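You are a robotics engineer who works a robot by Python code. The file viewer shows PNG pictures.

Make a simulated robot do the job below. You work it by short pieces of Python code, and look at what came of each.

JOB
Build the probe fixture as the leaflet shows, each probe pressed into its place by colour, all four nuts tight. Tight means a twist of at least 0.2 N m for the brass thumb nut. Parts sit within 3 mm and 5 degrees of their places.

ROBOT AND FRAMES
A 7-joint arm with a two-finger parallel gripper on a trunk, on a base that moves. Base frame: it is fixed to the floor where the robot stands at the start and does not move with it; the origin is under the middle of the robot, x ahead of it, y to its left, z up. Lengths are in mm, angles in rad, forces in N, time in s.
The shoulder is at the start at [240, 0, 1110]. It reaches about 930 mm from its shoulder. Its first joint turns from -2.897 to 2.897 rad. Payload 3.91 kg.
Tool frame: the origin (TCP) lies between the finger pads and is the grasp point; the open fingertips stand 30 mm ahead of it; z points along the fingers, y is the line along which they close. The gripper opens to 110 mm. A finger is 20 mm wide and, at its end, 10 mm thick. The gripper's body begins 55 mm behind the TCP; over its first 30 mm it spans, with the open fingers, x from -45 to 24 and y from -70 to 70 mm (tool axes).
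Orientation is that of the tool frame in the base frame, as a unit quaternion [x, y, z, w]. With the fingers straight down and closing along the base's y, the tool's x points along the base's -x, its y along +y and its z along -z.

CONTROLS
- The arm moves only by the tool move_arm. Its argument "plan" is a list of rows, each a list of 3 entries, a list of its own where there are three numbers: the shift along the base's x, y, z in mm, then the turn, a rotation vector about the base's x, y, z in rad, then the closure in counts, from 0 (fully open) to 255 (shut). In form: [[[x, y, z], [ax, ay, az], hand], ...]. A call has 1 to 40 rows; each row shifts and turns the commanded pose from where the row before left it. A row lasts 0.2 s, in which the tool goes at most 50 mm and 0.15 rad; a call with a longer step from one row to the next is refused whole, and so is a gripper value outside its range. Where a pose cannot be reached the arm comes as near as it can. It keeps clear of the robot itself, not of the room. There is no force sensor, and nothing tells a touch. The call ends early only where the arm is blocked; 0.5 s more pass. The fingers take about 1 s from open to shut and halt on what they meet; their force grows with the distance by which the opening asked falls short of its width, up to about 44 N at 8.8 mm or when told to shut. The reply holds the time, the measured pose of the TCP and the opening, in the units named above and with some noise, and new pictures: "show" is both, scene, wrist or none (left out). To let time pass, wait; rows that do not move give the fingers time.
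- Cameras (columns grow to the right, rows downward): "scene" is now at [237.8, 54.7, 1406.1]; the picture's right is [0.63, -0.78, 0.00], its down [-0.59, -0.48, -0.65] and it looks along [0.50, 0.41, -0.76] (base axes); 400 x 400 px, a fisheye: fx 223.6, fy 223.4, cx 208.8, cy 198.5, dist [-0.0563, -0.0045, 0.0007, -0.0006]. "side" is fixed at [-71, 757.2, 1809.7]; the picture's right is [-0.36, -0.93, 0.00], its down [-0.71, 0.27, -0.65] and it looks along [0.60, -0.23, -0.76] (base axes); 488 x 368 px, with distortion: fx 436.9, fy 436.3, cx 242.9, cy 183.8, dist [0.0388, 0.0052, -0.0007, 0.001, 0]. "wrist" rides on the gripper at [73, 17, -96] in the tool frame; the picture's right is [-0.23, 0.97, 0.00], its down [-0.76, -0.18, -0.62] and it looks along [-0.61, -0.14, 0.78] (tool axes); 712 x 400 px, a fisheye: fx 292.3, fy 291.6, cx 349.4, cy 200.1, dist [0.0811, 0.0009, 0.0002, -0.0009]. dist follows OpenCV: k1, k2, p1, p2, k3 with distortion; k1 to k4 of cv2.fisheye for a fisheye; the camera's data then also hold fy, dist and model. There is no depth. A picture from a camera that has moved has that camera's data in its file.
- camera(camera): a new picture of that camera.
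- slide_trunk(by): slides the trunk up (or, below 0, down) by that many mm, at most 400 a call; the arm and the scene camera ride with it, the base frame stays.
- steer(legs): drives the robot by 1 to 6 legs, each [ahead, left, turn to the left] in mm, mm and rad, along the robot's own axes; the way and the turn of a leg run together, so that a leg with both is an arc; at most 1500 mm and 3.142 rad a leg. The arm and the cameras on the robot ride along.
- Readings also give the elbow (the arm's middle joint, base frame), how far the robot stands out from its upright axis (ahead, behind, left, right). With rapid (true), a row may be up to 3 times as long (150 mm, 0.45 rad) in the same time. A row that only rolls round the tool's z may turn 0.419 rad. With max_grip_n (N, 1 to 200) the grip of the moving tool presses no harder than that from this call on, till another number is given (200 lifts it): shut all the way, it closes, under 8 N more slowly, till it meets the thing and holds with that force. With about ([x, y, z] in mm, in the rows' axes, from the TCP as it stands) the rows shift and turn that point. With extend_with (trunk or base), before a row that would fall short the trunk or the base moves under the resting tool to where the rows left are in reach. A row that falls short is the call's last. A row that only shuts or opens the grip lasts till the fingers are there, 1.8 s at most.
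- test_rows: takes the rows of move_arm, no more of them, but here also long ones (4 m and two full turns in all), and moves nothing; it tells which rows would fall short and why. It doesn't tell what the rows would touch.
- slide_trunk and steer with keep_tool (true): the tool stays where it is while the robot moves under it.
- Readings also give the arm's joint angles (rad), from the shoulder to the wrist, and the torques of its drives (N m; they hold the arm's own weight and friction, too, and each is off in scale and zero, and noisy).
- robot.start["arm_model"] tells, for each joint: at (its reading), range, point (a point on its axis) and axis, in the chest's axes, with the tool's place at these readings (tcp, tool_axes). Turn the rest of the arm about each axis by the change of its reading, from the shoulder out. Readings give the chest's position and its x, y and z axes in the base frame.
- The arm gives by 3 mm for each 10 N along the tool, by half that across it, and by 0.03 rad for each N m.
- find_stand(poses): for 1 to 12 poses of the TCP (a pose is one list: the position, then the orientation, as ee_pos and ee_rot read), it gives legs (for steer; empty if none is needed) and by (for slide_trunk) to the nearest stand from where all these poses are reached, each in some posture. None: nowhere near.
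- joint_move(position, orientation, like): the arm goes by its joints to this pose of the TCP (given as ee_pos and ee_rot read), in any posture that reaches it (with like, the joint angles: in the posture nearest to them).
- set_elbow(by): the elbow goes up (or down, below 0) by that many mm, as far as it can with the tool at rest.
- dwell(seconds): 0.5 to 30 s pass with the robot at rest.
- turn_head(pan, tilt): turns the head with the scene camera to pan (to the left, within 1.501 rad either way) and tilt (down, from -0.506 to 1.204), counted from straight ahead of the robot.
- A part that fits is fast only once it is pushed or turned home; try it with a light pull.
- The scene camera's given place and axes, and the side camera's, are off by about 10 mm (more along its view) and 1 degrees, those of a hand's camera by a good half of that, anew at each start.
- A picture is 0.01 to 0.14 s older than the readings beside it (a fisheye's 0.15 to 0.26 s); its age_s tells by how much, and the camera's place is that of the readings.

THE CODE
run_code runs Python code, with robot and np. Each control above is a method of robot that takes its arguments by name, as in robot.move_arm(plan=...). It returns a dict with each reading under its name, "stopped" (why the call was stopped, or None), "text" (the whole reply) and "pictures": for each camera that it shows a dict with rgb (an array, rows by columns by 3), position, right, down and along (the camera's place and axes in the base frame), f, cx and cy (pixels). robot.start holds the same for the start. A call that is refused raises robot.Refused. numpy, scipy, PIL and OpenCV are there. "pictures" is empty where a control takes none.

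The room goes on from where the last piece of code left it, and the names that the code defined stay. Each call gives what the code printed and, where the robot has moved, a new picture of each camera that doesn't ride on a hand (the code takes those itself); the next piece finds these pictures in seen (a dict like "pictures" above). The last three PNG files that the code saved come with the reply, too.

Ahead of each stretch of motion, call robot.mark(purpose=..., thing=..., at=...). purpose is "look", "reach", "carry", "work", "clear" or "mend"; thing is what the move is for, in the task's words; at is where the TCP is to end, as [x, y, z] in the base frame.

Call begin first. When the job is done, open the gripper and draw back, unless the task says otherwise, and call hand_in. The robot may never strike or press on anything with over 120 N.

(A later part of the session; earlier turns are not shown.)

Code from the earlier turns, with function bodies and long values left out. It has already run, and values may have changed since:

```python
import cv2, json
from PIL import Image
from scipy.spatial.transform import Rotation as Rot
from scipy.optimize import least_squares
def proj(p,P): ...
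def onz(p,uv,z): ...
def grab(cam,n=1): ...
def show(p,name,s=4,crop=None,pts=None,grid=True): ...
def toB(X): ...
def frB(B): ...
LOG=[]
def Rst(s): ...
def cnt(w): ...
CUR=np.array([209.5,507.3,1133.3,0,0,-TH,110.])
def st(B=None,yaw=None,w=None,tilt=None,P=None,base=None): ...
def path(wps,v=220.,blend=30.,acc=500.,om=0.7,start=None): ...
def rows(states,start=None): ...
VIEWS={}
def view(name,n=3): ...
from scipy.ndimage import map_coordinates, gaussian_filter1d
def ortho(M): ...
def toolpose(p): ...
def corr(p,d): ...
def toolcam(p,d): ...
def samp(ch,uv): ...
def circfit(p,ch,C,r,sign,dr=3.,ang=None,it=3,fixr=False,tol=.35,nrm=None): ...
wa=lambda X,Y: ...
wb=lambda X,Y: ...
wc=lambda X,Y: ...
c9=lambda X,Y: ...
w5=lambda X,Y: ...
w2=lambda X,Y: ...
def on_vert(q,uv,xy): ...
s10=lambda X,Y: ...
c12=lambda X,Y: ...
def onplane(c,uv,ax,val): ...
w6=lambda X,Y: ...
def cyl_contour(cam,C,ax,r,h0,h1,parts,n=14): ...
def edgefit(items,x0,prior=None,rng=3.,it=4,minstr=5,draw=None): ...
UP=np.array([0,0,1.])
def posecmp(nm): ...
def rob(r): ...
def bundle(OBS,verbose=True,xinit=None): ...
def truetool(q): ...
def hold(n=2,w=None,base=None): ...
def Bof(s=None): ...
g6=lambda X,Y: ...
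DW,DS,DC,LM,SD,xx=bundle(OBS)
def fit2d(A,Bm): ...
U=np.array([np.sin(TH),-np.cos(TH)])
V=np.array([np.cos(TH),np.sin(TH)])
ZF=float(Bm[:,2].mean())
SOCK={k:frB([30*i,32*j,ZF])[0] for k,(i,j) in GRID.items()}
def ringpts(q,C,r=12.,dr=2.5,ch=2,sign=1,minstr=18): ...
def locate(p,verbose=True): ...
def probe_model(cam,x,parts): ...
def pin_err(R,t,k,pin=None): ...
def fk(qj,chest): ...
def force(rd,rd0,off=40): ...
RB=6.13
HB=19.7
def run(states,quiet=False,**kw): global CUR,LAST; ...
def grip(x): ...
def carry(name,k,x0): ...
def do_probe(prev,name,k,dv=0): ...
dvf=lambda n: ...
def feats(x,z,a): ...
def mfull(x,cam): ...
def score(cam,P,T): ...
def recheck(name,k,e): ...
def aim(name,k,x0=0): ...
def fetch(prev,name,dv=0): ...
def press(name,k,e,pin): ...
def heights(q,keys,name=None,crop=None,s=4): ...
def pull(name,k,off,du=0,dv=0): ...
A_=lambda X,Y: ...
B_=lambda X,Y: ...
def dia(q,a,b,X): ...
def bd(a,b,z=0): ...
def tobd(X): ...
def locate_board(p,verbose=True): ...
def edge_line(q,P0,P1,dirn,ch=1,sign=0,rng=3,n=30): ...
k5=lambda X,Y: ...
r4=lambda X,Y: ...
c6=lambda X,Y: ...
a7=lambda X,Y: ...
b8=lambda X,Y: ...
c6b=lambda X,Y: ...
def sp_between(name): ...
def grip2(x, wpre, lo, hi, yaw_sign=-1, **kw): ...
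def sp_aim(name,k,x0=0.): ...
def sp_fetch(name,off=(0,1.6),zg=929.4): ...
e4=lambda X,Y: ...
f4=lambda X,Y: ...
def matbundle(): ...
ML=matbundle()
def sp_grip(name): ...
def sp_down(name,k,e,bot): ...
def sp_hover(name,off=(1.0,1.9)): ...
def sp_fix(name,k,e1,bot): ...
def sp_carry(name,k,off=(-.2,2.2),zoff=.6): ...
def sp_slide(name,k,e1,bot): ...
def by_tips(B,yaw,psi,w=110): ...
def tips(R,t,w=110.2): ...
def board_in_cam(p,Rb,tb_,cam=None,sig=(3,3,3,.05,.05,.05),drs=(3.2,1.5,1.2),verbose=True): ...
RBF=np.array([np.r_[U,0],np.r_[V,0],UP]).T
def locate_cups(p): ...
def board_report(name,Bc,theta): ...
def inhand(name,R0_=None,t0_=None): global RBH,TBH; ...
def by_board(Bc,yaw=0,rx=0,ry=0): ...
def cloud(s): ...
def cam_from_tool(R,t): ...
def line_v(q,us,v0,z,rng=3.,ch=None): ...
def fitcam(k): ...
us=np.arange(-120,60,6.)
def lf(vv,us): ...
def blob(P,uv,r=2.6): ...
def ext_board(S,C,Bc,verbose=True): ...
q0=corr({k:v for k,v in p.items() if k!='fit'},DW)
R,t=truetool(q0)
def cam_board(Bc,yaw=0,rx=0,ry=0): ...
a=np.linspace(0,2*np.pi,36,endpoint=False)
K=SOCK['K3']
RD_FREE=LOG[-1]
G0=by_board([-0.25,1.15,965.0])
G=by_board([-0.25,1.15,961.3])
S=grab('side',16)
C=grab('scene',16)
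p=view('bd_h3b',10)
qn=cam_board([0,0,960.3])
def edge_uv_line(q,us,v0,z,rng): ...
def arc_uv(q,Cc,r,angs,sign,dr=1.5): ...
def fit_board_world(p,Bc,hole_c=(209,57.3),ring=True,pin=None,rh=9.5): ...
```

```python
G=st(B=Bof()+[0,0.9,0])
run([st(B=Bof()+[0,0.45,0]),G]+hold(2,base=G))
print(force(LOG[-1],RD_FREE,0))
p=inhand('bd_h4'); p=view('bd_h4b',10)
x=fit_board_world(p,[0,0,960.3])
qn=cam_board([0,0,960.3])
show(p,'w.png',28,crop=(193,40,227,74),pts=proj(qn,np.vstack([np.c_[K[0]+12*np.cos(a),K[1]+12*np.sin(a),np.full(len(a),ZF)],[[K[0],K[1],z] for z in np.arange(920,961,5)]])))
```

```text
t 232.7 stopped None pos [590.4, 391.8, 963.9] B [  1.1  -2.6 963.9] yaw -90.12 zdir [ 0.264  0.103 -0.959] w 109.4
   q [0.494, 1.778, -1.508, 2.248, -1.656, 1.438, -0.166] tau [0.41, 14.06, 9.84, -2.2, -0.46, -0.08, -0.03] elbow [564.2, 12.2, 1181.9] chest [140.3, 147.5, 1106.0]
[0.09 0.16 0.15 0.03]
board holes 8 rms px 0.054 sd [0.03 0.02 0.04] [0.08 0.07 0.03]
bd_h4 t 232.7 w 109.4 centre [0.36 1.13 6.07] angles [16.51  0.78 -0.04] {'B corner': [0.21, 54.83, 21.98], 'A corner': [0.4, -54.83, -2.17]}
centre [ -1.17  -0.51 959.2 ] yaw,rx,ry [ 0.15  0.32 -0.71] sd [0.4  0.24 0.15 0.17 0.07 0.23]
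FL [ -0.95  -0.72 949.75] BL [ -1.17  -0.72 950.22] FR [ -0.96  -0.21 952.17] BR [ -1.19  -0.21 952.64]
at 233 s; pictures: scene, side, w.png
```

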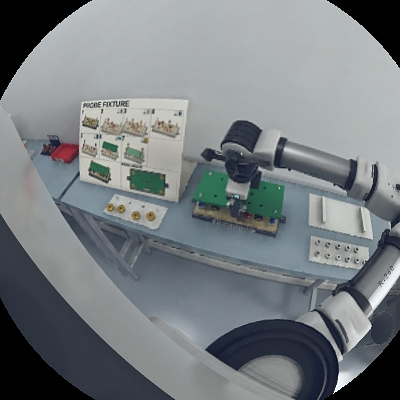

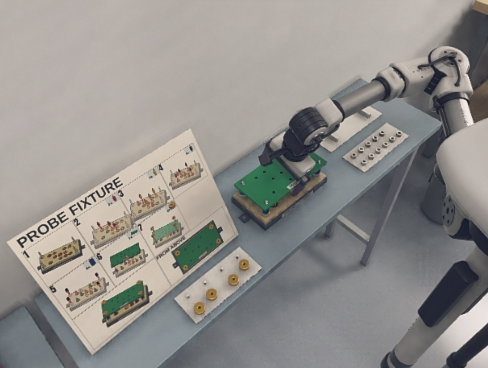

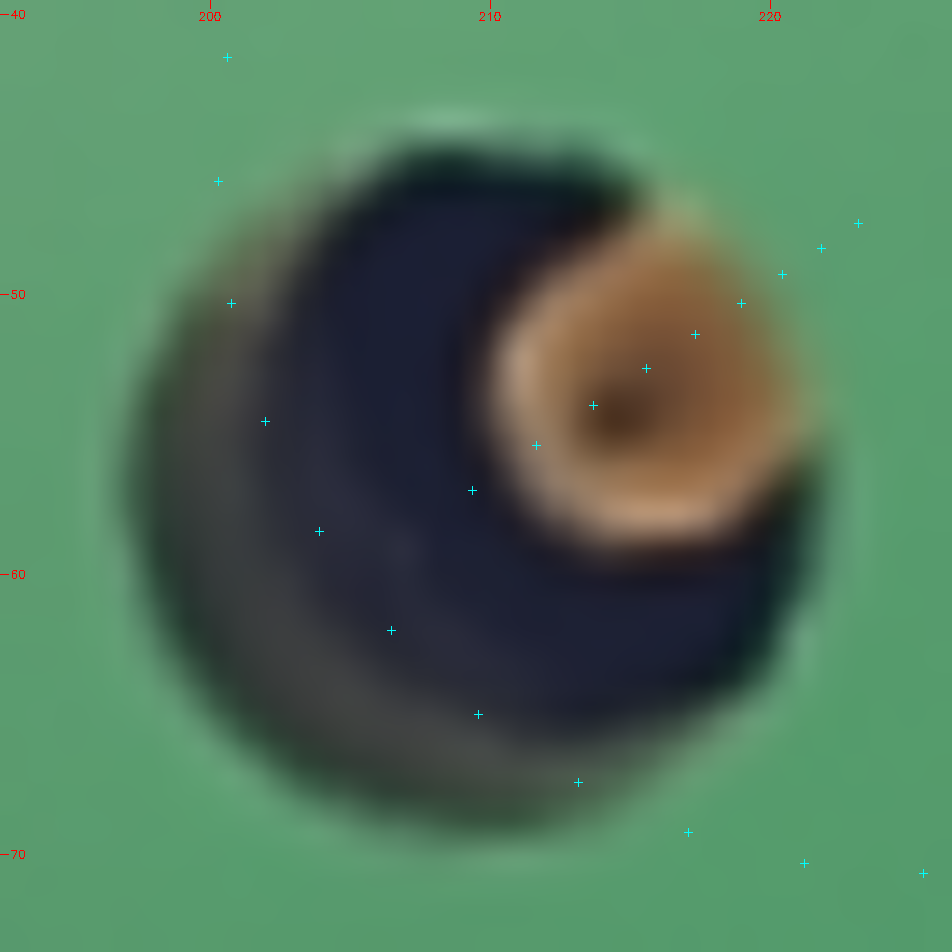

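```python
G=by_board([0.0,2.0,955.4])
run(list(path([G],v=9,acc=60))+hold(2,base=G))
print(force(LOG[-1],RD_FREE,0))
p=inhand('bd_h5'); p=view('bd_h5b',10)
qn=cam_board([0,0,954.1])
print('now front',lf(line_v(qn,us,-149,880,4),us),'back',lf(line_v(qn,us,163,880,4),us))
try: x=fit_board_world(p,[0,0,954.1])
except Exception as e: print(e)
S=grab('side',16); C=grab('scene',16); ext_board(S,C,np.array([0,0,954.1]))
show(p,'w.png',2); show(S,'s.png',8,crop=(215,110,345,240)); show(C,'c.png',8,crop=(175,130,305,250))
```

```text
t 234.2 stopped None pos [590.8, 391.9, 958.6] B [  1.2  -2.2 958.6] yaw -89.59 zdir [ 0.258  0.117 -0.959] w 109.4
   q [0.506, 1.765, -1.517, 2.253, -1.667, 1.422, -0.175] tau [0.52, 13.9, 9.62, -2.44, -0.38, 0.0, 0.01] elbow [564.0, 5.0, 1179.4] chest [140.2, 147.6, 1106.0]
[-0.23  0.21  0.71 -0.01]
board holes 8 rms px 0.062 sd [0.03 0.02 0.04] [0.08 0.07 0.03]
bd_h5 t 234.2 w 109.4 centre [0.38 1.14 6.07] angles [16.48  0.95 -0.03] {'B corner': [0.22, 54.84, 21.96], 'A corner': [0.41, -54.83, -2.15]}
now front (np.float64(-148.95), np.float64(-0.29), 28, np.float64(0.06), np.float64(-114.0), np.float64(48.0)) back (np.float64(163.06), np.float64(-0.14), 17, np.float64(0.13), np.float64(-42.0), np.float64(54.0))
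centre [  0.6   -0.46 954.63] yaw,rx,ry [-0.14  0.3   0.27] sd [0.48 0.27 0.15 0.17 0.08 0.23]
FL [  0.46  -0.17 946.88] BL [  0.67  -0.17 947.32] FR [  0.46  -0.66 945.94] BR [  0.67  -0.66 946.39] 
side 5 du,dv [0.95 0.76] yaw 0.05 rms 0.08
scene 4 du,dv [ 0.54 -0.76] yaw -0.09 rms 0.13
at 234 s; pictures: scene, side, w.png, s.png, c.png
```

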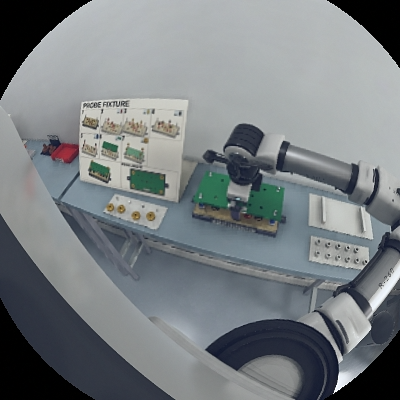

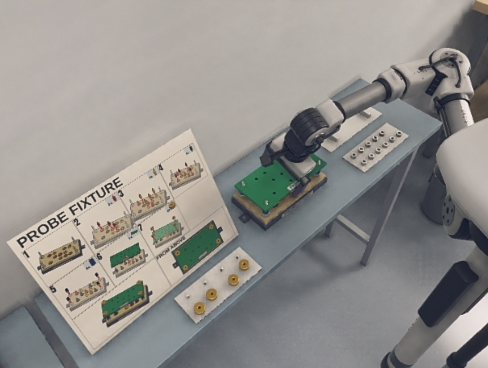

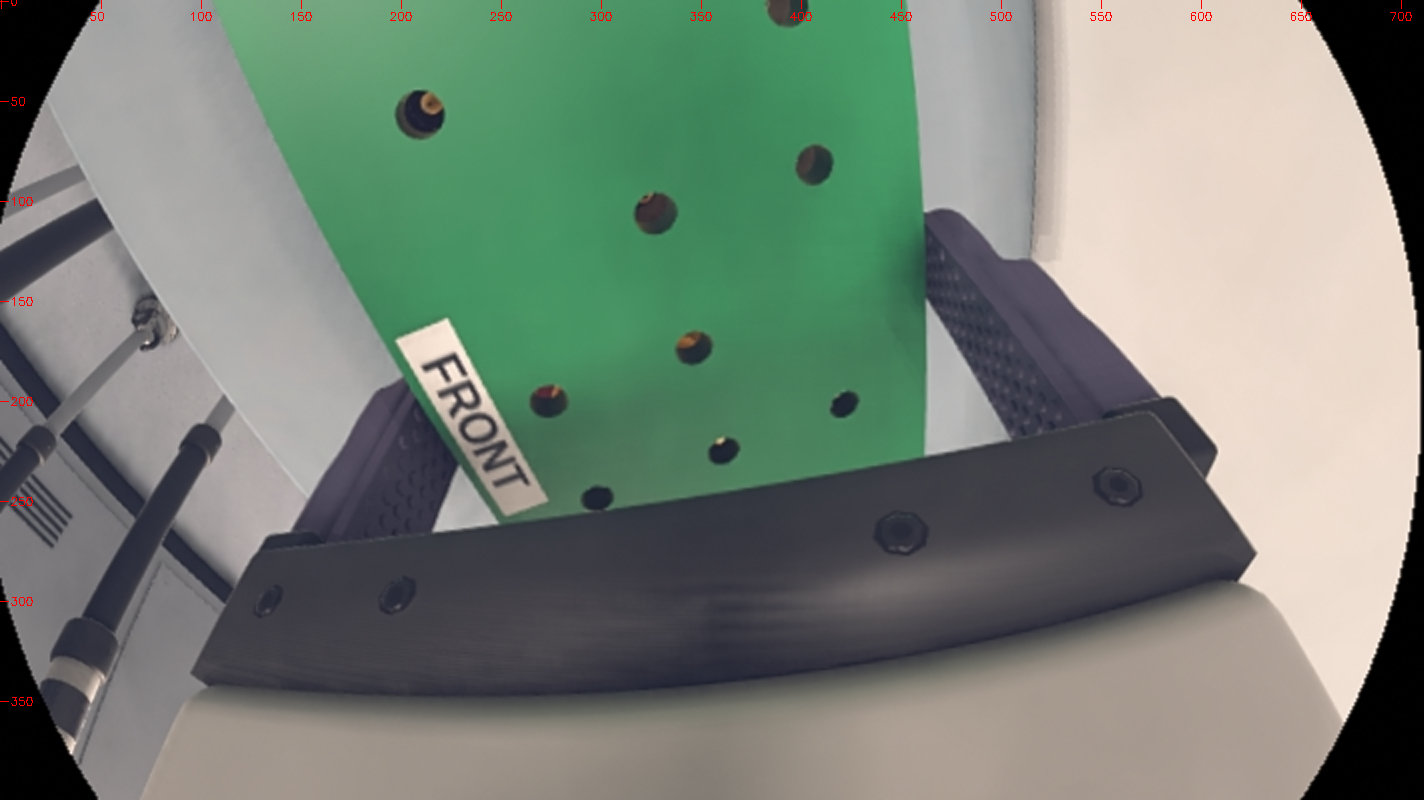

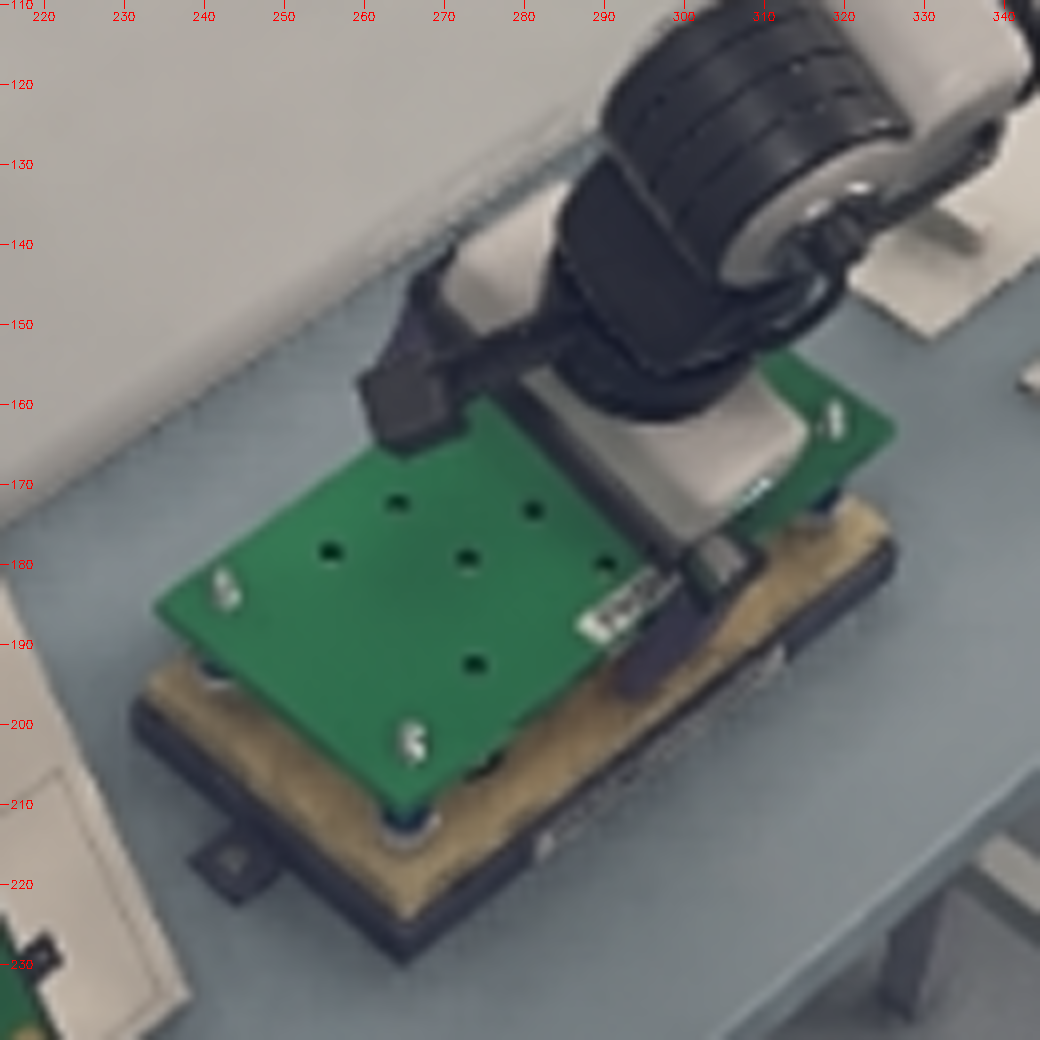

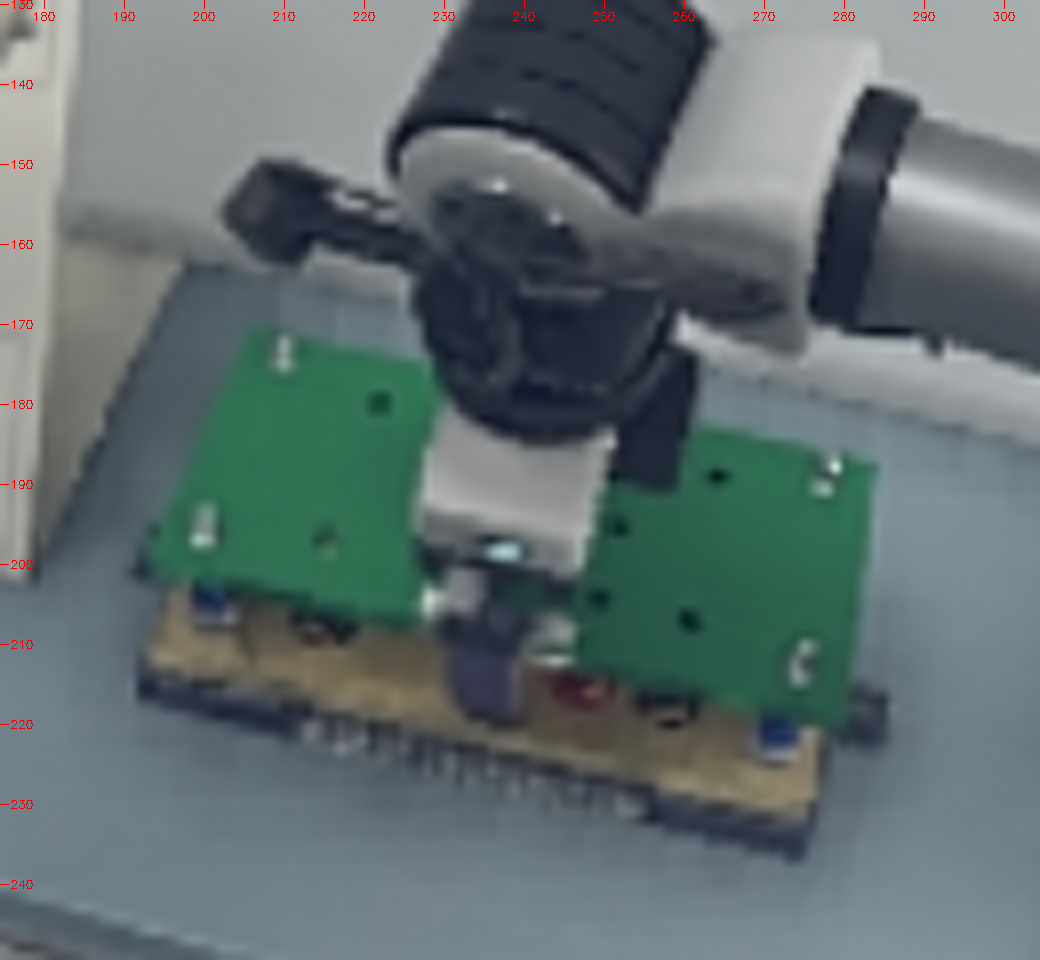

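```python
for k in ['s0','ga_s4','s1v']:
    print(k,Bof(VIEWS[k]['cmd']).round(0),round(np.degrees(VIEWS[k]['cmd'][5])))
show(VIEWS['s0'],'w.png',2)
print([k for k in VIEWS if k.startswith('g') and '_s' in k])
print(ML)
```

```text
s0 [-225.  -71.  972.] 0
ga_s4 [-225.  -73.  929.] 0
s1v [-284.  -79.  950.] 0
['ga_s4', 'ga_s3', 'ga_s2', 'ga_s1']
{'mBL': array([393.139, 746.482, 884.348]), 'mBR': array([467.525, 559.879, 884.35 ]), 'mFR': array([393.361, 530.594, 884.352]), 'n1': array([344.921, 700.845, 899.132]), 'n2': array([365.928, 665.251, 899.136]), 'n3': array([382.121, 606.959, 899.127]), 'n4': array([410.016, 569.643, 899.136]), 'p3': array([421.355, 622.194, 894.663]), 'p4': array([439.159, 575.69 , 894.66 ]), 't1': array([374.081, 700.761, 908.009]), 't2': array([403.422, 670.373, 907.996]), 't3o': array([411.726, 627.993, 907.999]), 't4': array([440.348, 575.532, 907.999])}
at 234 s; pictures: w.png
```

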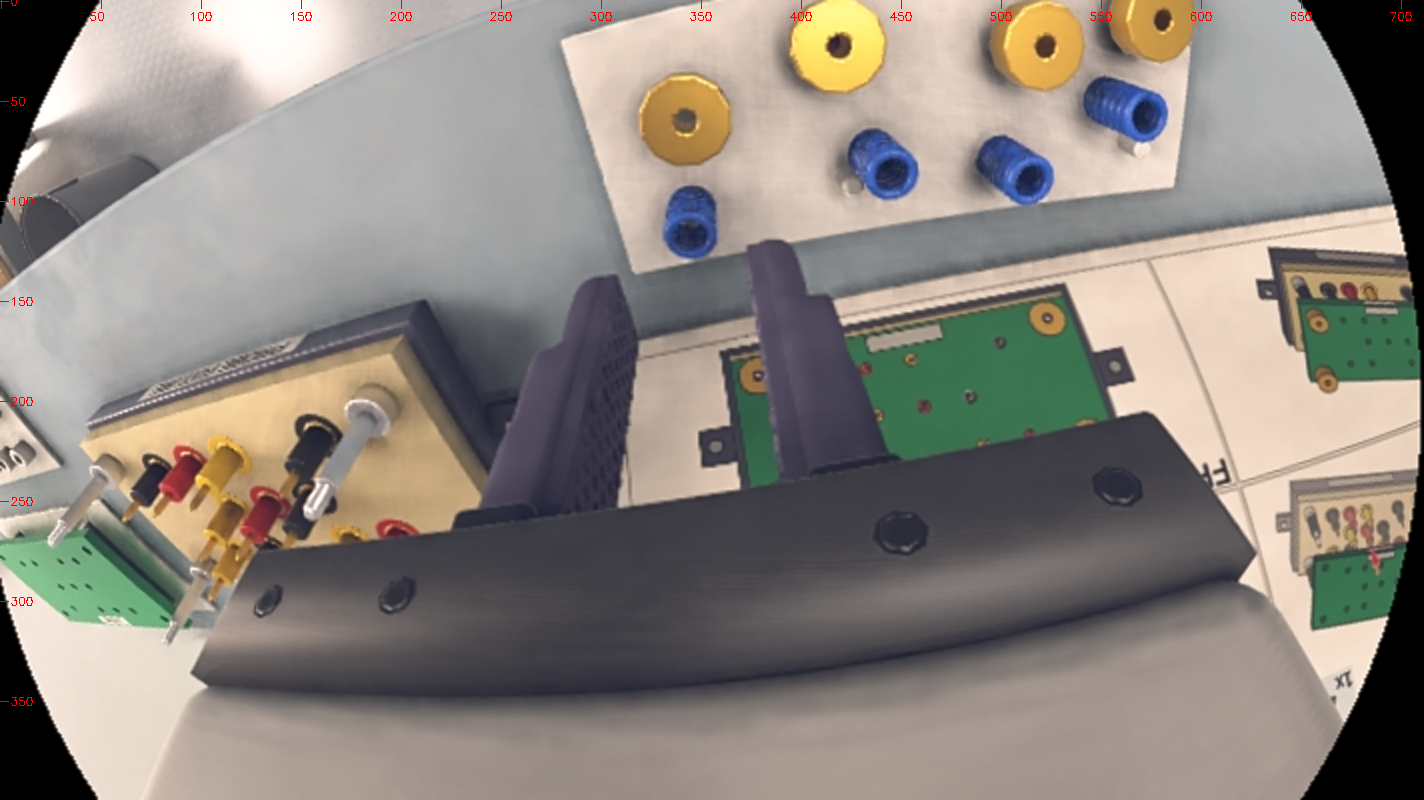

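```python
p=VIEWS['s0']; q=fitcam('s0')
def top_view(q,Cc,half=18,s=14):
    g=np.arange(-half,half,1/s); X,Y=np.meshgrid(g,-g); b=toB(Cc)[0]
    uv=proj(q,frB(np.c_[b[0]+X.ravel(),b[1]+Y.ravel(),np.full(X.size,b[2])])).reshape(X.shape+(2,)).astype(np.float32)
    return cv2.remap(q['rgb'],uv[...,0],uv[...,1],cv2.INTER_CUBIC)
def nut_poly(q,Cc,r0=12.9,dr=1.6):
    """fit the 12-gon outline of a nut's top; returns centre, apothem, direction of a flat's normal in the bench frame"""
    an=np.radians(np.arange(0,360,2.)); rs=np.arange(r0-dr,r0+dr,.04); b=toB(Cc)[0]; im=q['rgb'].astype(np.float32)
    P=frB(np.c_[(b[0]+np.outer(np.cos(an),rs)).ravel(),(b[1]+np.outer(np.sin(an),rs)).ravel(),np.full(len(an)*len(rs),b[2])]); uv=proj(q,P).reshape(len(an),len(rs),2)
    ok=(uv.min((1,2))>1)&(uv[...,0].max(1)<710)&(uv[...,1].max(1)<398)
    g=np.sqrt(sum((gaussian_filter1d(samp(im[...,c],uv),5,axis=1,order=1,mode='nearest')*25)**2 for c in range(3))); j=g.argmax(1); ok&=(j>2)&(j<len(rs)-3)&(g.max(1)>15)
    xy=np.c_[np.cos(an),np.sin(an)][ok]*rs[j[ok]][:,None]; best=None
    for a0 in(0,10,20):
        def f(x):
            d=xy-x[:2]; t=(np.arctan2(d[:,1],d[:,0])-x[3]+np.pi/12)%(np.pi/6)-np.pi/12; return np.hypot(*d.T)*np.cos(t)-x[2]
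        s=least_squares(f,[0,0,r0,np.radians(a0)],loss='cauchy',f_scale=.08)
        if best is None or s.cost<best.cost: best=s
    x=best.x; return (b+[x[0],x[1],0]).round(2),x[2].round(2),(np.degrees(x[3])%30).round(1),int((np.abs(best.fun)<.15).sum())
ims=[]
for k in['s0','s1v']:
    q=fitcam(k); ims.append(np.hstack([top_view(q,ML[n],s=10) for n in('n1','n2','n3','n4')]))
    for n in('n1','n2','n3','n4'):
        try: print(k,n,nut_poly(q,ML[n]))
        except Exception as e: print(k,n,'-')
Image.fromarray(np.vstack(ims)).save('w.png')
show(VIEWS['ga_s1'],'s.png',2)
```

```text
s0 n1 (array([-376.37, -117.14,  899.13]), np.float64(12.85), np.float64(15.6), 60)
s0 n2 (array([-335.7 , -110.51,  899.14]), np.float64(12.8), np.float64(14.0), 87)
s0 n3 (array([-275.38, -117.35,  899.13]), np.float64(12.31), np.float64(15.8), 95)
s0 n4 (array([-230.82, -104.27,  899.14]), np.float64(12.38), np.float64(20.9), 93)
s1v n1 (array([-376.5 , -117.  ,  899.13]), np.float64(12.76), np.float64(15.6), 112)
s1v n2 (array([-335.72, -110.49,  899.14]), np.float64(12.78), np.float64(13.5), 123)
s1v n3 (array([-275.53, -116.52,  899.13]), np.float64(12.32), np.float64(13.5), 89)
s1v n4 (array([-230.65, -104.22,  899.14]), np.float64(12.51), np.float64(19.9), 85)
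at 234 s; pictures: w.png, s.png
```

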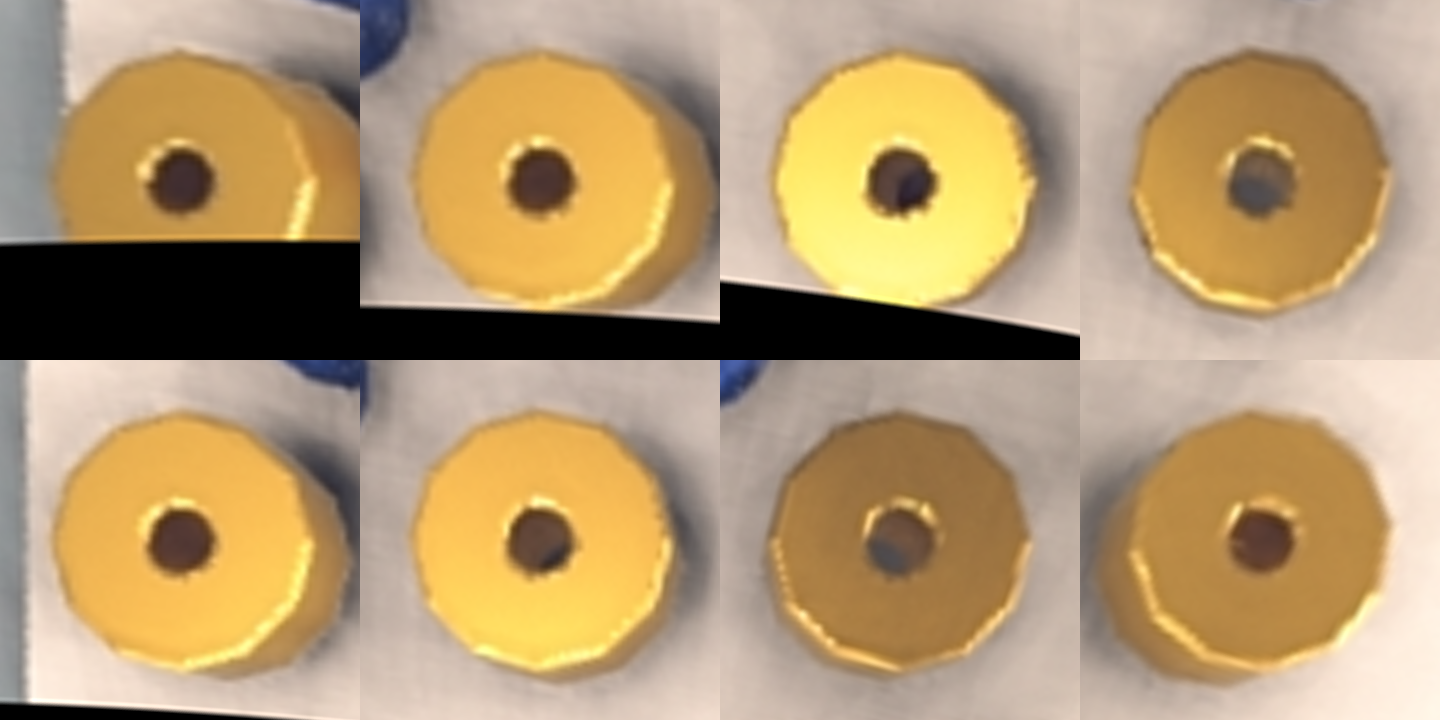

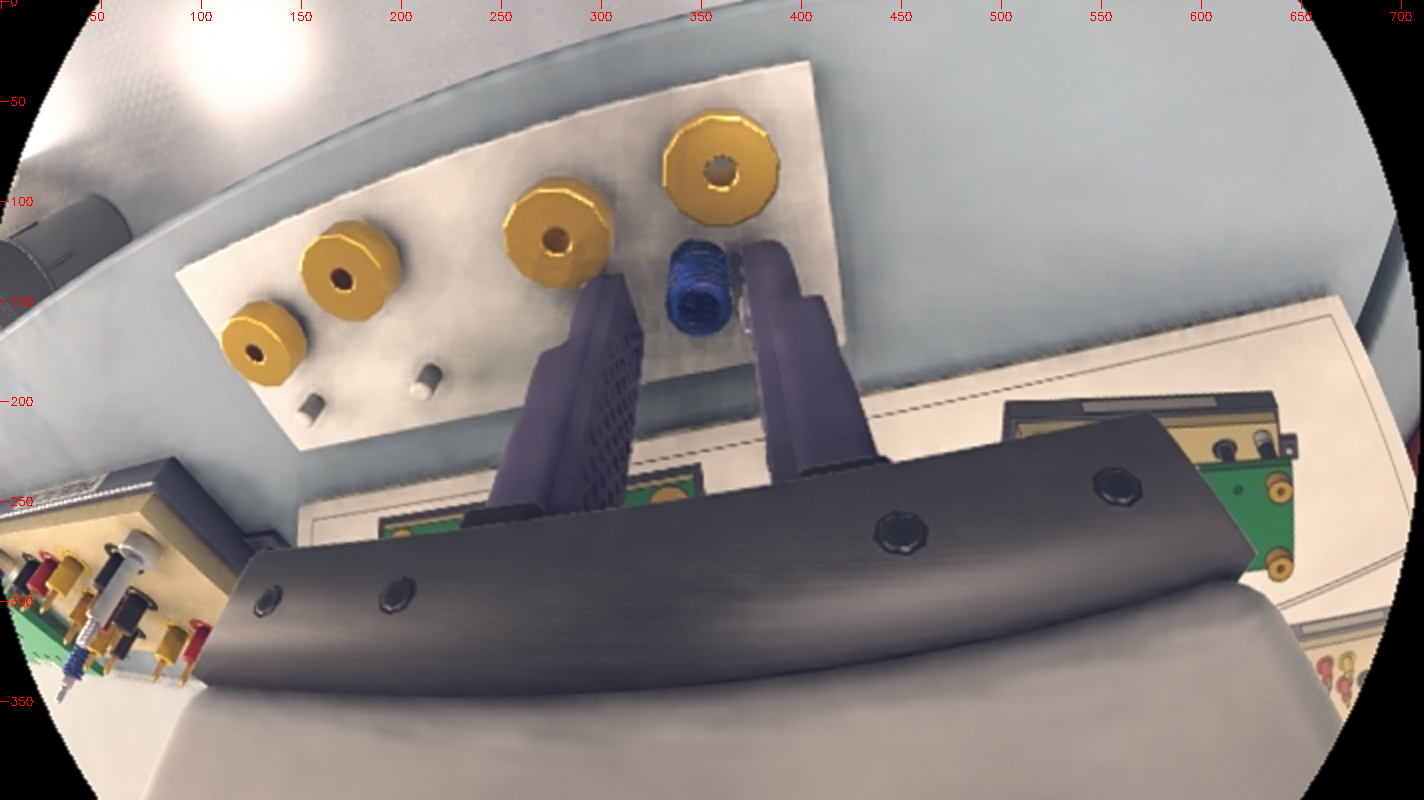

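```python
Pm=np.array([0,0,9.9]); c0=CUR[:3]+Rst(CUR).apply(Pm); zax=Rst(CUR).apply([0,0,1])
def lean(deg,back,w=110):
    s=CUR.copy(); s[3:5]=s[3:5]+np.radians(deg)*U; s[6]=w; s[:3]=c0-back*zax-Rst(s).apply(Pm); return s
s1=lean(2.0,4.0); s2=lean(3.0,13.0); s3=lean(3.0,48.0); s3[:3]+=frB([0,-9,0])[0]-frB([0,0,0])[0]
robot.mark(purpose='clear',thing='board',at=[float(x) for x in s3[:3].round(1)])
run([st(w=110)],quiet=True); print('open',LAST['gripper_width'])
P=path([(s1,14,2),(s2,20,4),(s3,70)],acc=150,om=0.2); print(len(P))
run(list(P)+hold(1,base=s3))
p=view('bd_off'); show(p,'w.png',2)
S=grab('side',16); C=grab('scene',16); ext_board(S,C,np.array([0,0,954.1]))
show(S,'s.png',8,crop=(215,110,345,240))
```

```text
open 110.0
8
t 236.8 stopped None pos [569.0, 382.4, 1004.6] B [   2.   -25.9 1004.6] yaw -89.72 zdir [ 0.302  0.136 -0.944] w 110.0
   q [0.552, 1.826, -1.388, 2.327, -1.593, 1.461, -0.134] tau [0.6, 13.26, 8.38, -2.77, -0.23, 0.04, -0.01] elbow [553.4, -6.2, 1205.3] chest [140.1, 147.5, 1106.0]
side 6 du,dv [0.63 0.88] yaw -0.07 rms 0.05
scene 5 du,dv [ 0.34 -0.26] yaw -0.18 rms 0.13
at 237 s; pictures: scene, side, w.png, s.png
```

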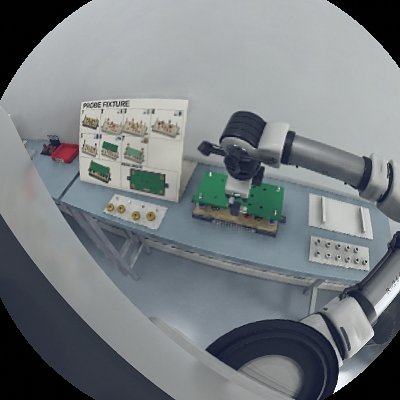

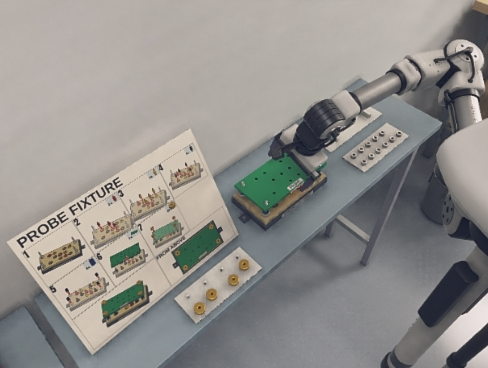

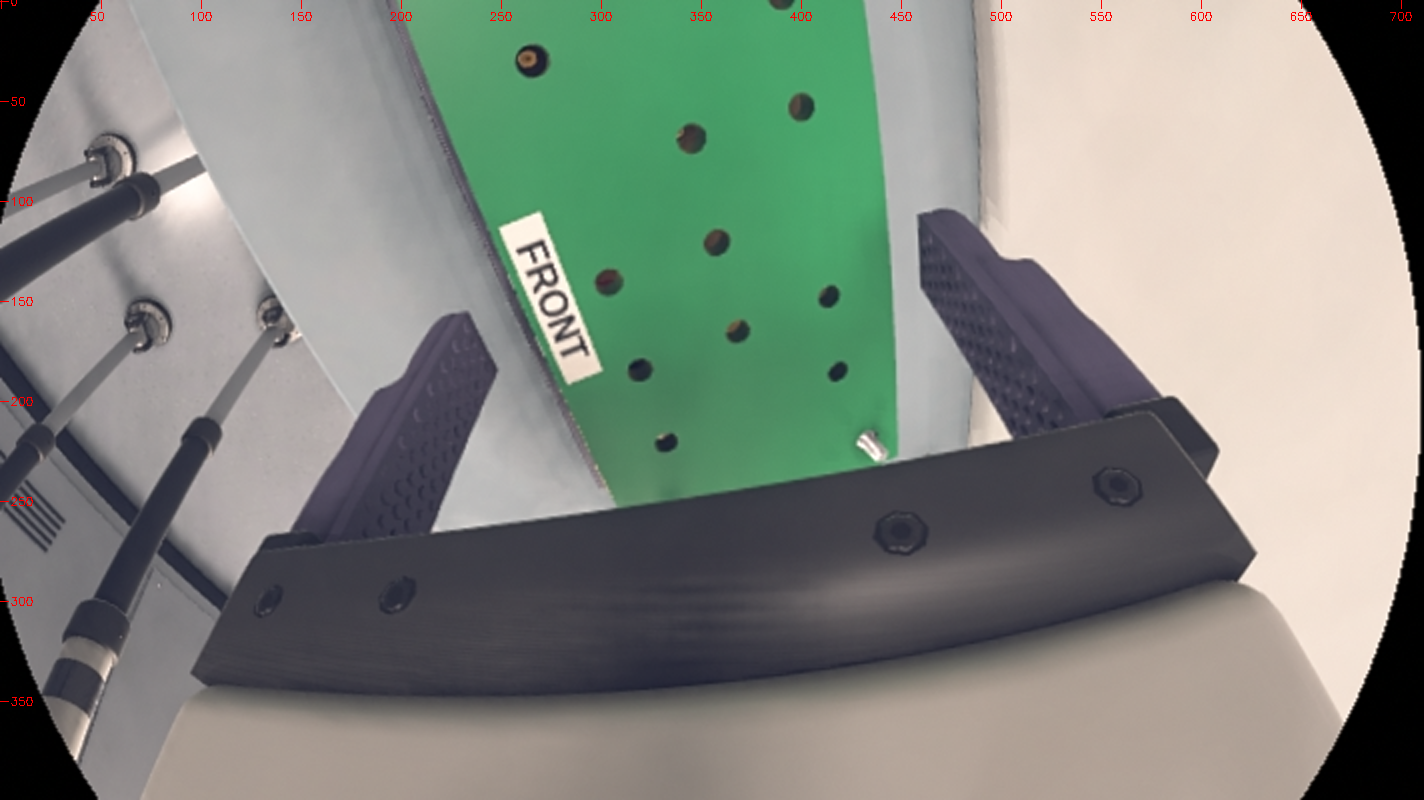

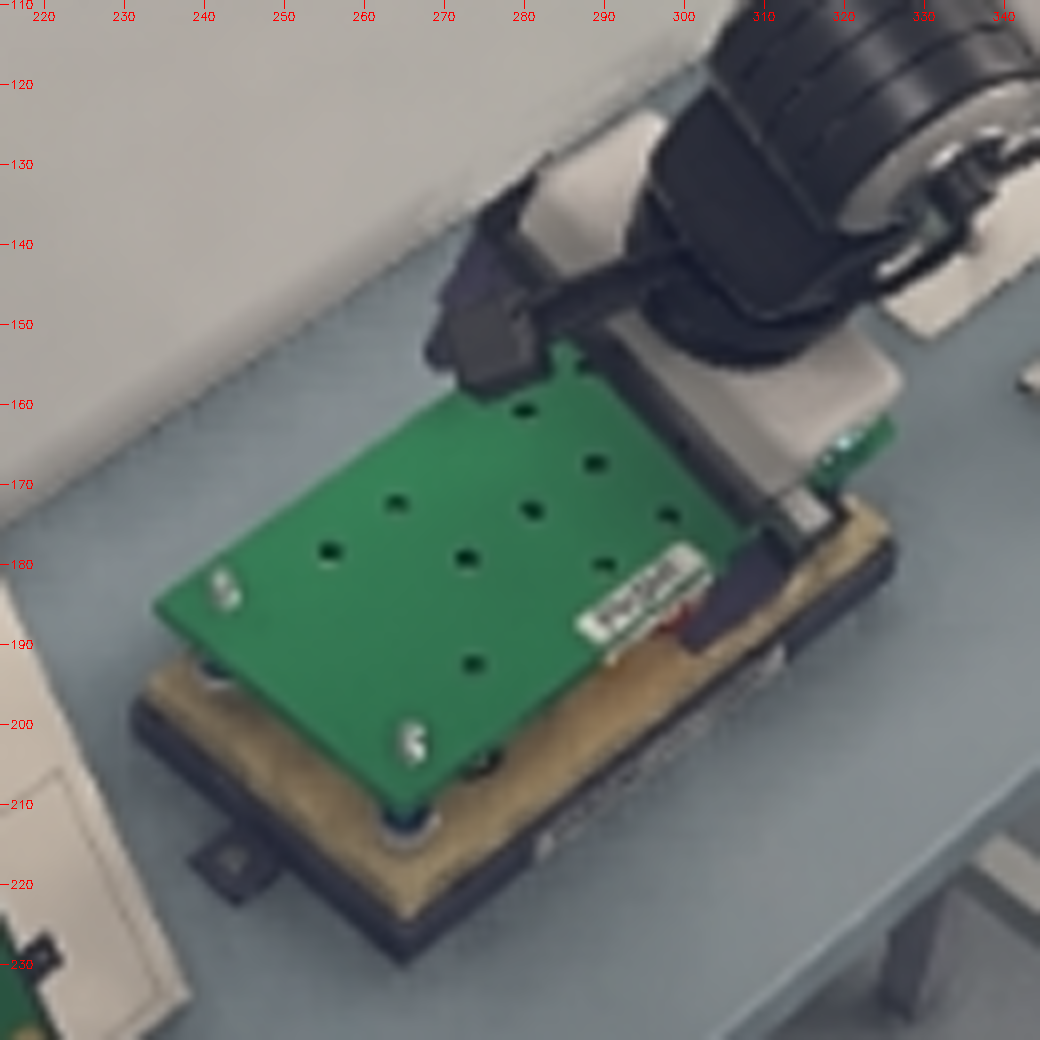

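```python
def fingers(s):
    w=s[6]/2; pts=np.array([[x,sy*(w+d),z] for x in(-10,0,10) for sy in(1,-1) for d,z in((0,30),(5,30),(10,30),(15,0))])
    return toB(Rst(s).apply(pts)+s[:3])
def clear_fix(P):
    """least distance of the fingertips from the board and the studs or nuts"""
    best=1e9; Q=np.vstack([CUR[None],P])
    for a,b in zip(Q[:-1],Q[1:]):
        for t in(.25,.5,.75,1):
            f=fingers(a+(b-a)*t)
            d=np.linalg.norm(np.maximum(np.abs(f-[0,0,917])-[116,56,37.1],0),axis=1).min()
            for u,v in((-98,-42),(-98,42),(98,-42),(98,42)):
                d=min(d,np.hypot(np.maximum(np.hypot(f[:,0]-u,f[:,1]-v)-13,0),np.maximum(f[:,2]-969,0)).min())
            best=min(best,d)
    return round(best,1)
NUT={'n4':([-230.7,-104.5],20.4),'n3':([-275.5,-117.0],14.5),'n2':([-335.75,-110.55],13.7),'n1':([-376.5,-117.0],15.6)}
c,ya=NUT['n4']
H=st(B=[c[0]-0.3,c[1]+1.8,942],yaw=ya,w=38,tilt=[0,0])
W1=st(B=[-35,-60,1028],yaw=-75,w=90,tilt=CUR[3:5]*.65); W2=st(B=[-218,-101,1008],yaw=ya-3,w=38,tilt=[0,0])
P=path([(W1,150,35),(W2,200,40),(H,110)],acc=320,om=0.72); print(len(P),clear_fix(P))
print(robot.test_rows(plan=rows(P))['text'])
robot.mark(purpose='reach',thing='brass thumb nut',at=[float(x) for x in frB([c[0],c[1],917.8])[0].round(1)])
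run(list(P)+hold(3,base=H))
p=view('n4_h'); show(p,'w.png',2)
```

```text
18 12.3
every row is in reach
t 241.0 stopped None pos [411.3, 569.1, 939.2] B [-229.6 -103.8  939.2] yaw 20.70 zdir [-0.002 -0.007 -1.   ] w 38.8
   q [-0.199, 1.677, -1.543, 1.965, -1.457, 1.56, -1.712] tau [0.37, 16.26, 9.45, -1.26, 0.1, 0.05, 0.03] elbow [584.5, 253.9, 1146.0] chest [140.1, 147.5, 1106.0]
at 241 s; pictures: scene, side, w.png
```

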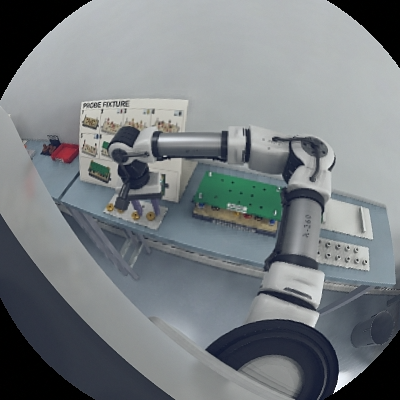

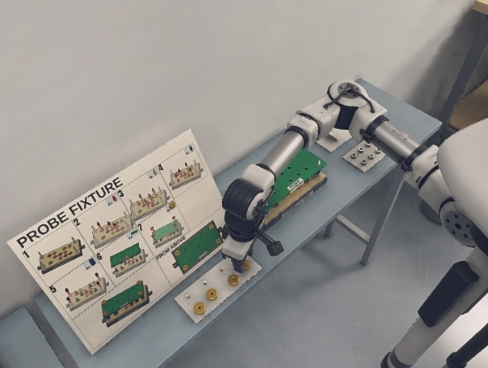

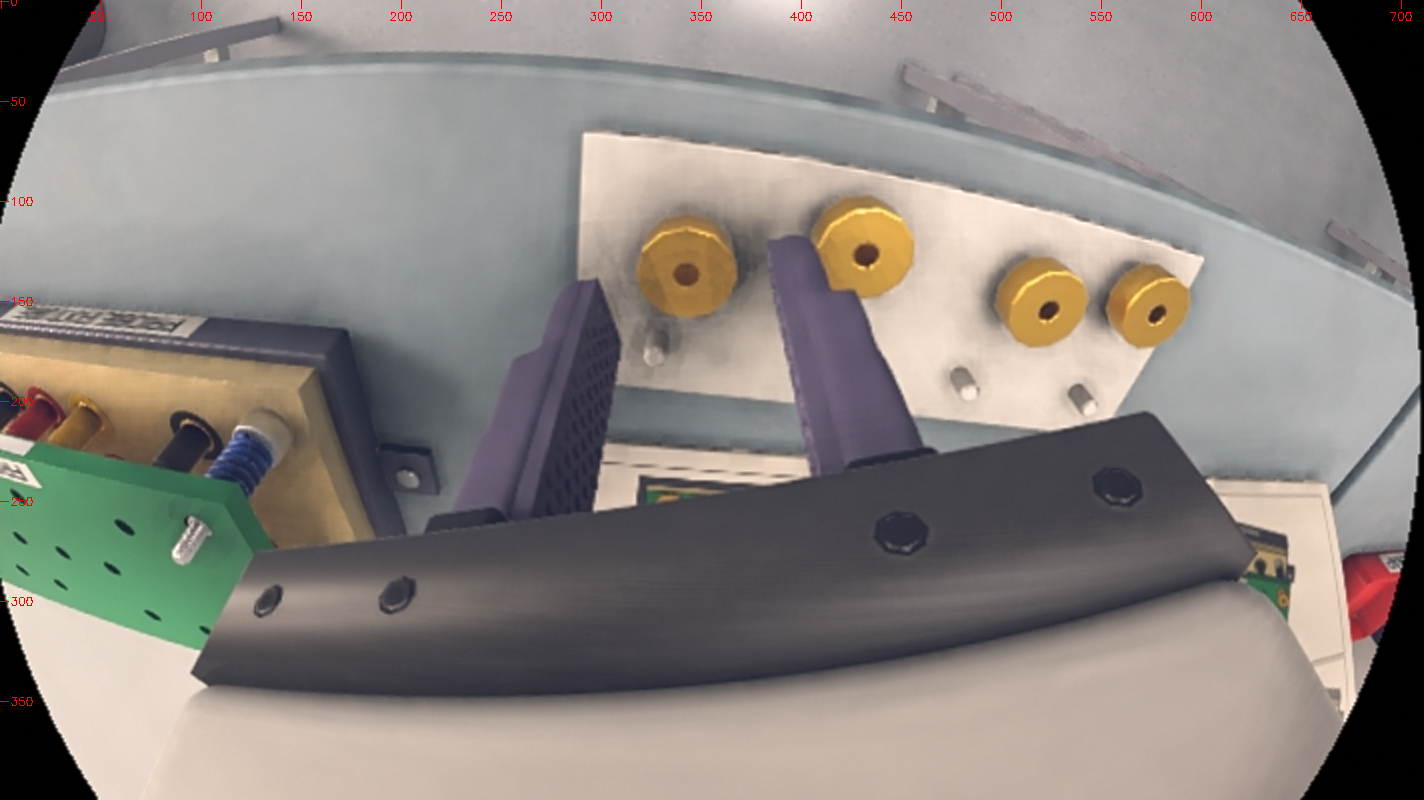

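```python
AP=12.7
def nut_model(C,ex,ey,ez,ang,ap=AP,hole=True,n=5):
    """edges of the top of a nut: C centre of the top, ez up, ang direction of a flat's normal from ex"""
    P=[];T=[];N=[]; h=ap*np.tan(np.pi/12)
    for k in range(12):
        a=ang+k*np.pi/6; nn=ex*np.cos(a)+ey*np.sin(a); tt=np.cross(ez,nn)
        for s in np.linspace(-.7,.7,n): P.append(C+ap*nn+s*h*tt); T.append(tt); N.append(nn)
    if hole:
        for a in np.linspace(0,2*np.pi,24,endpoint=False):
            nn=ex*np.cos(a)+ey*np.sin(a); P.append(C+3.45*nn); T.append(np.cross(ez,nn)); N.append(nn)
    return np.array(P),np.array(T),np.array(N)
U3=np.r_[U,0];V3=np.r_[V,0]
def locate_nuts(p,keys):
    q0=corr({k:v for k,v in p.items() if k!='fit'},DW); items=[]
    def fun(x):
        out=[nut_model(frB([*NUT[k][0],899.13])[0]-(U3*x[0]+V3*x[1]+UP*x[2]),U3,V3,UP,np.radians(NUT[k][1])) for k in keys]
        return [np.vstack([o[i] for o in out]) for i in range(3)]
    x,inf=edgefit([(q0,fun)],[0,0,0],prior=[3,3,1.5],rng=4.,it=5)
    q=dict(q0); q['position']=q0['position']+U3*x[0]+V3*x[1]+UP*x[2]; p['fit']=q; R,t=truetool(q)
    print('nuts',inf['n'],inf['of'],inf['med'],'tool-cmd',(toB(t)-toB(p['cmd'][:3]))[0].round(2),'rot',np.degrees(RBF.T@(Rot.from_matrix(R)*Rst(p['cmd']).inv()).as_rotvec()).round(2))
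    return q,R,t,inf
q,R,t,inf=locate_nuts(p,['n4','n3','n2','n1'])
q['rgb']=p['rgb']; print(nut_poly(q,frB([*NUT['n4'][0],899.13])[0])); print('nut in tool',(R.T@(frB([*NUT['n4'][0],899.13])[0]-t)).round(2))
show(p,'w.png',5,crop=(300,85,605,185),pts=inf['uv'][0])
show(p,'s.png',10,crop=(60,190,160,300))
```

```text
nuts 291 336 0.31 tool-cmd [-0.95 -1.88 -1.31] rot [-0.24 -0.21  0.32]
(array([-230.65, -104.57,  899.13]), np.float64(12.72), np.float64(20.6), 82)
nut in tool [ 0.15 -1.11 41.56]
at 241 s; pictures: w.png, s.png
```

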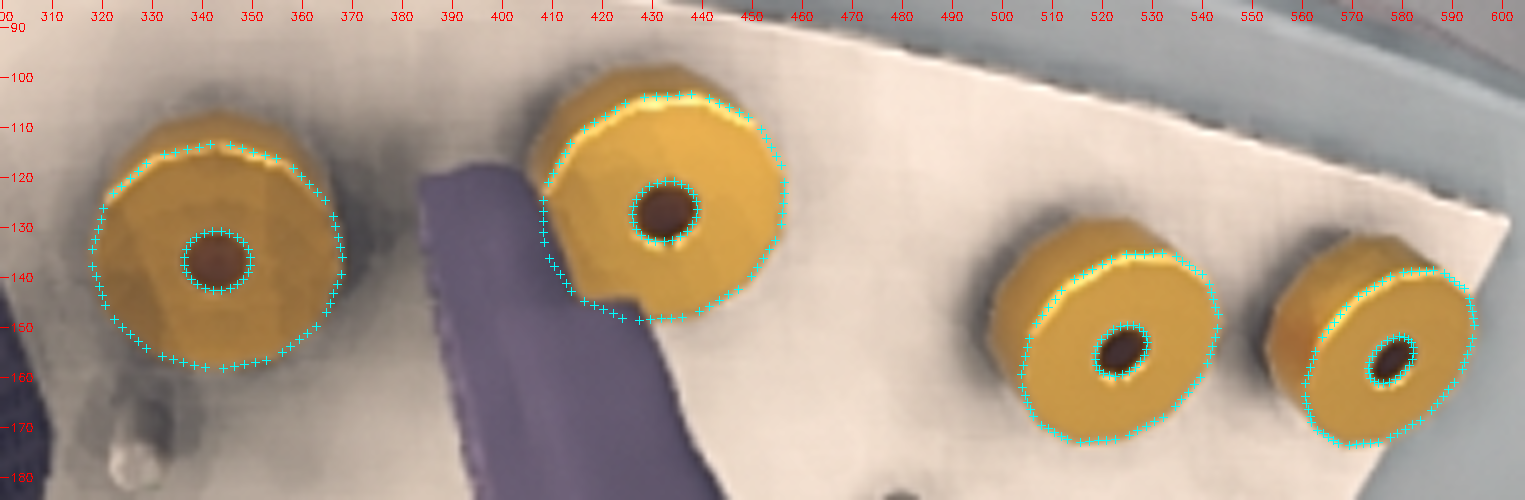

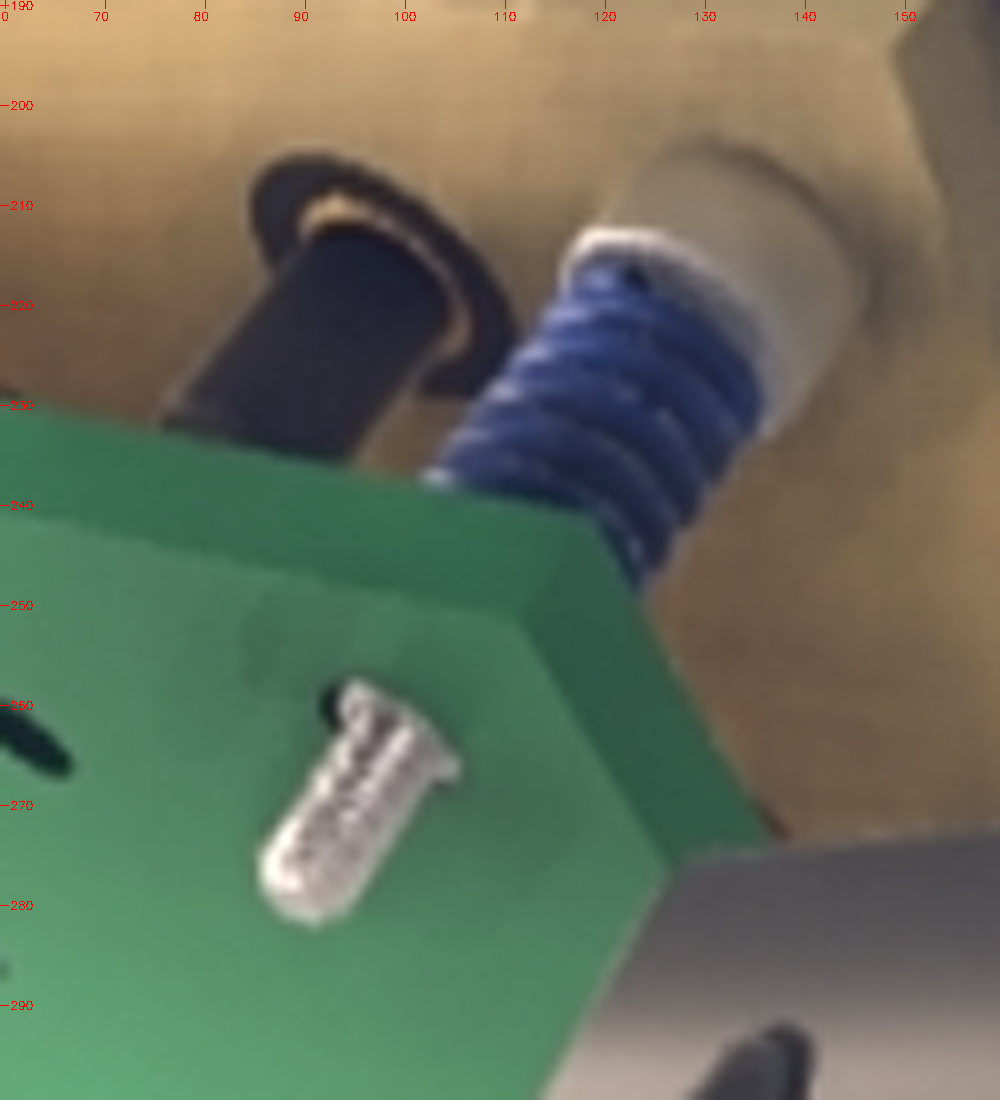

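```python
EX,EY,EZ=np.array([1.,0,0]),np.array([0,-1.,0]),np.array([0,0,-1.])   # in the tool frame, with EZ up
def nut_tool(p,x0,name=None,zs=1.5,free_tilt=False,rng=3.5):
    """centre of the nut's top in the tool frame and the turn of its flats from the pads"""
    tc=toolcam(p,DW); tc['rgb']=p['rgb']; w=p['rd']['gripper_width']/2
    def vis(P):
        # drop points hidden behind a finger
        c=tc['position']; ok=np.ones(len(P),bool)
        for s_ in np.linspace(.55,.995,40):
            X=c+(P-c)*s_; ok&=~((np.abs(X[:,0])<10.8)&(np.abs(X[:,1])>w-.3)&(np.abs(X[:,1])<w+15)&(X[:,2]<30))
        return ok
    m=vis(nut_model(np.array(x0[:3],float),EX,EY,EZ,np.radians(x0[3]))[0])
    def fun(x):
        Rr=Rot.from_rotvec(np.radians([x[4],x[5],0])).as_matrix()
        return [a[m] for a in nut_model(x[:3],Rr@EX,Rr@EY,Rr@EZ,np.radians(x[3]))]
    x,inf=edgefit([(tc,fun)],list(x0[:4])+[0,0],prior=[5,5,zs,20]+([3,3] if free_tilt else [.02,.02]),rng=rng,it=5)
    print('nut in tool',x.round(2),inf['n'],inf['of'],inf['med'])
    if name:
        uv=inf['uv'][0]; c=uv.mean(0); show(p,name,8,crop=(c[0]-70,c[1]-55,c[0]+70,c[1]+65),pts=uv)
    return x
G=st(B=Bof()+[0.6,0.1,-23.0])
run(list(path([G],v=60,acc=200))+hold(2,base=G))
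p=view('n4_g'); q,R,t,inf=locate_nuts(p,['n4','n2','n1']); x0=R.T@(frB([*NUT['n4'][0],899.13])[0]-t); print(x0.round(2))
x=nut_tool(p,list(x0)+[0],'w.png',zs=.3)
```

```text
t 242.3 stopped None pos [410.1, 569.1, 917.6] B [-230.1 -104.9  917.6] yaw 20.70 zdir [-0.002 -0.007 -1.   ] w 38.8
   q [-0.201, 1.651, -1.585, 1.974, -1.497, 1.532, -1.707] tau [0.36, 16.37, 9.49, -0.99, 0.11, 0.07, -0.01] elbow [583.8, 253.1, 1134.1] chest [140.1, 147.5, 1106.1]
nuts 207 252 0.39 tool-cmd [-1.33 -2.61 -1.14] rot [-0.2  -0.34  0.37]
[-0.4  -1.13 18.74]
nut in tool [-0.57 -1.07 18.56 -0.6   0.    0.  ] 66 84 0.25
at 242 s; pictures: scene, side, w.png
```

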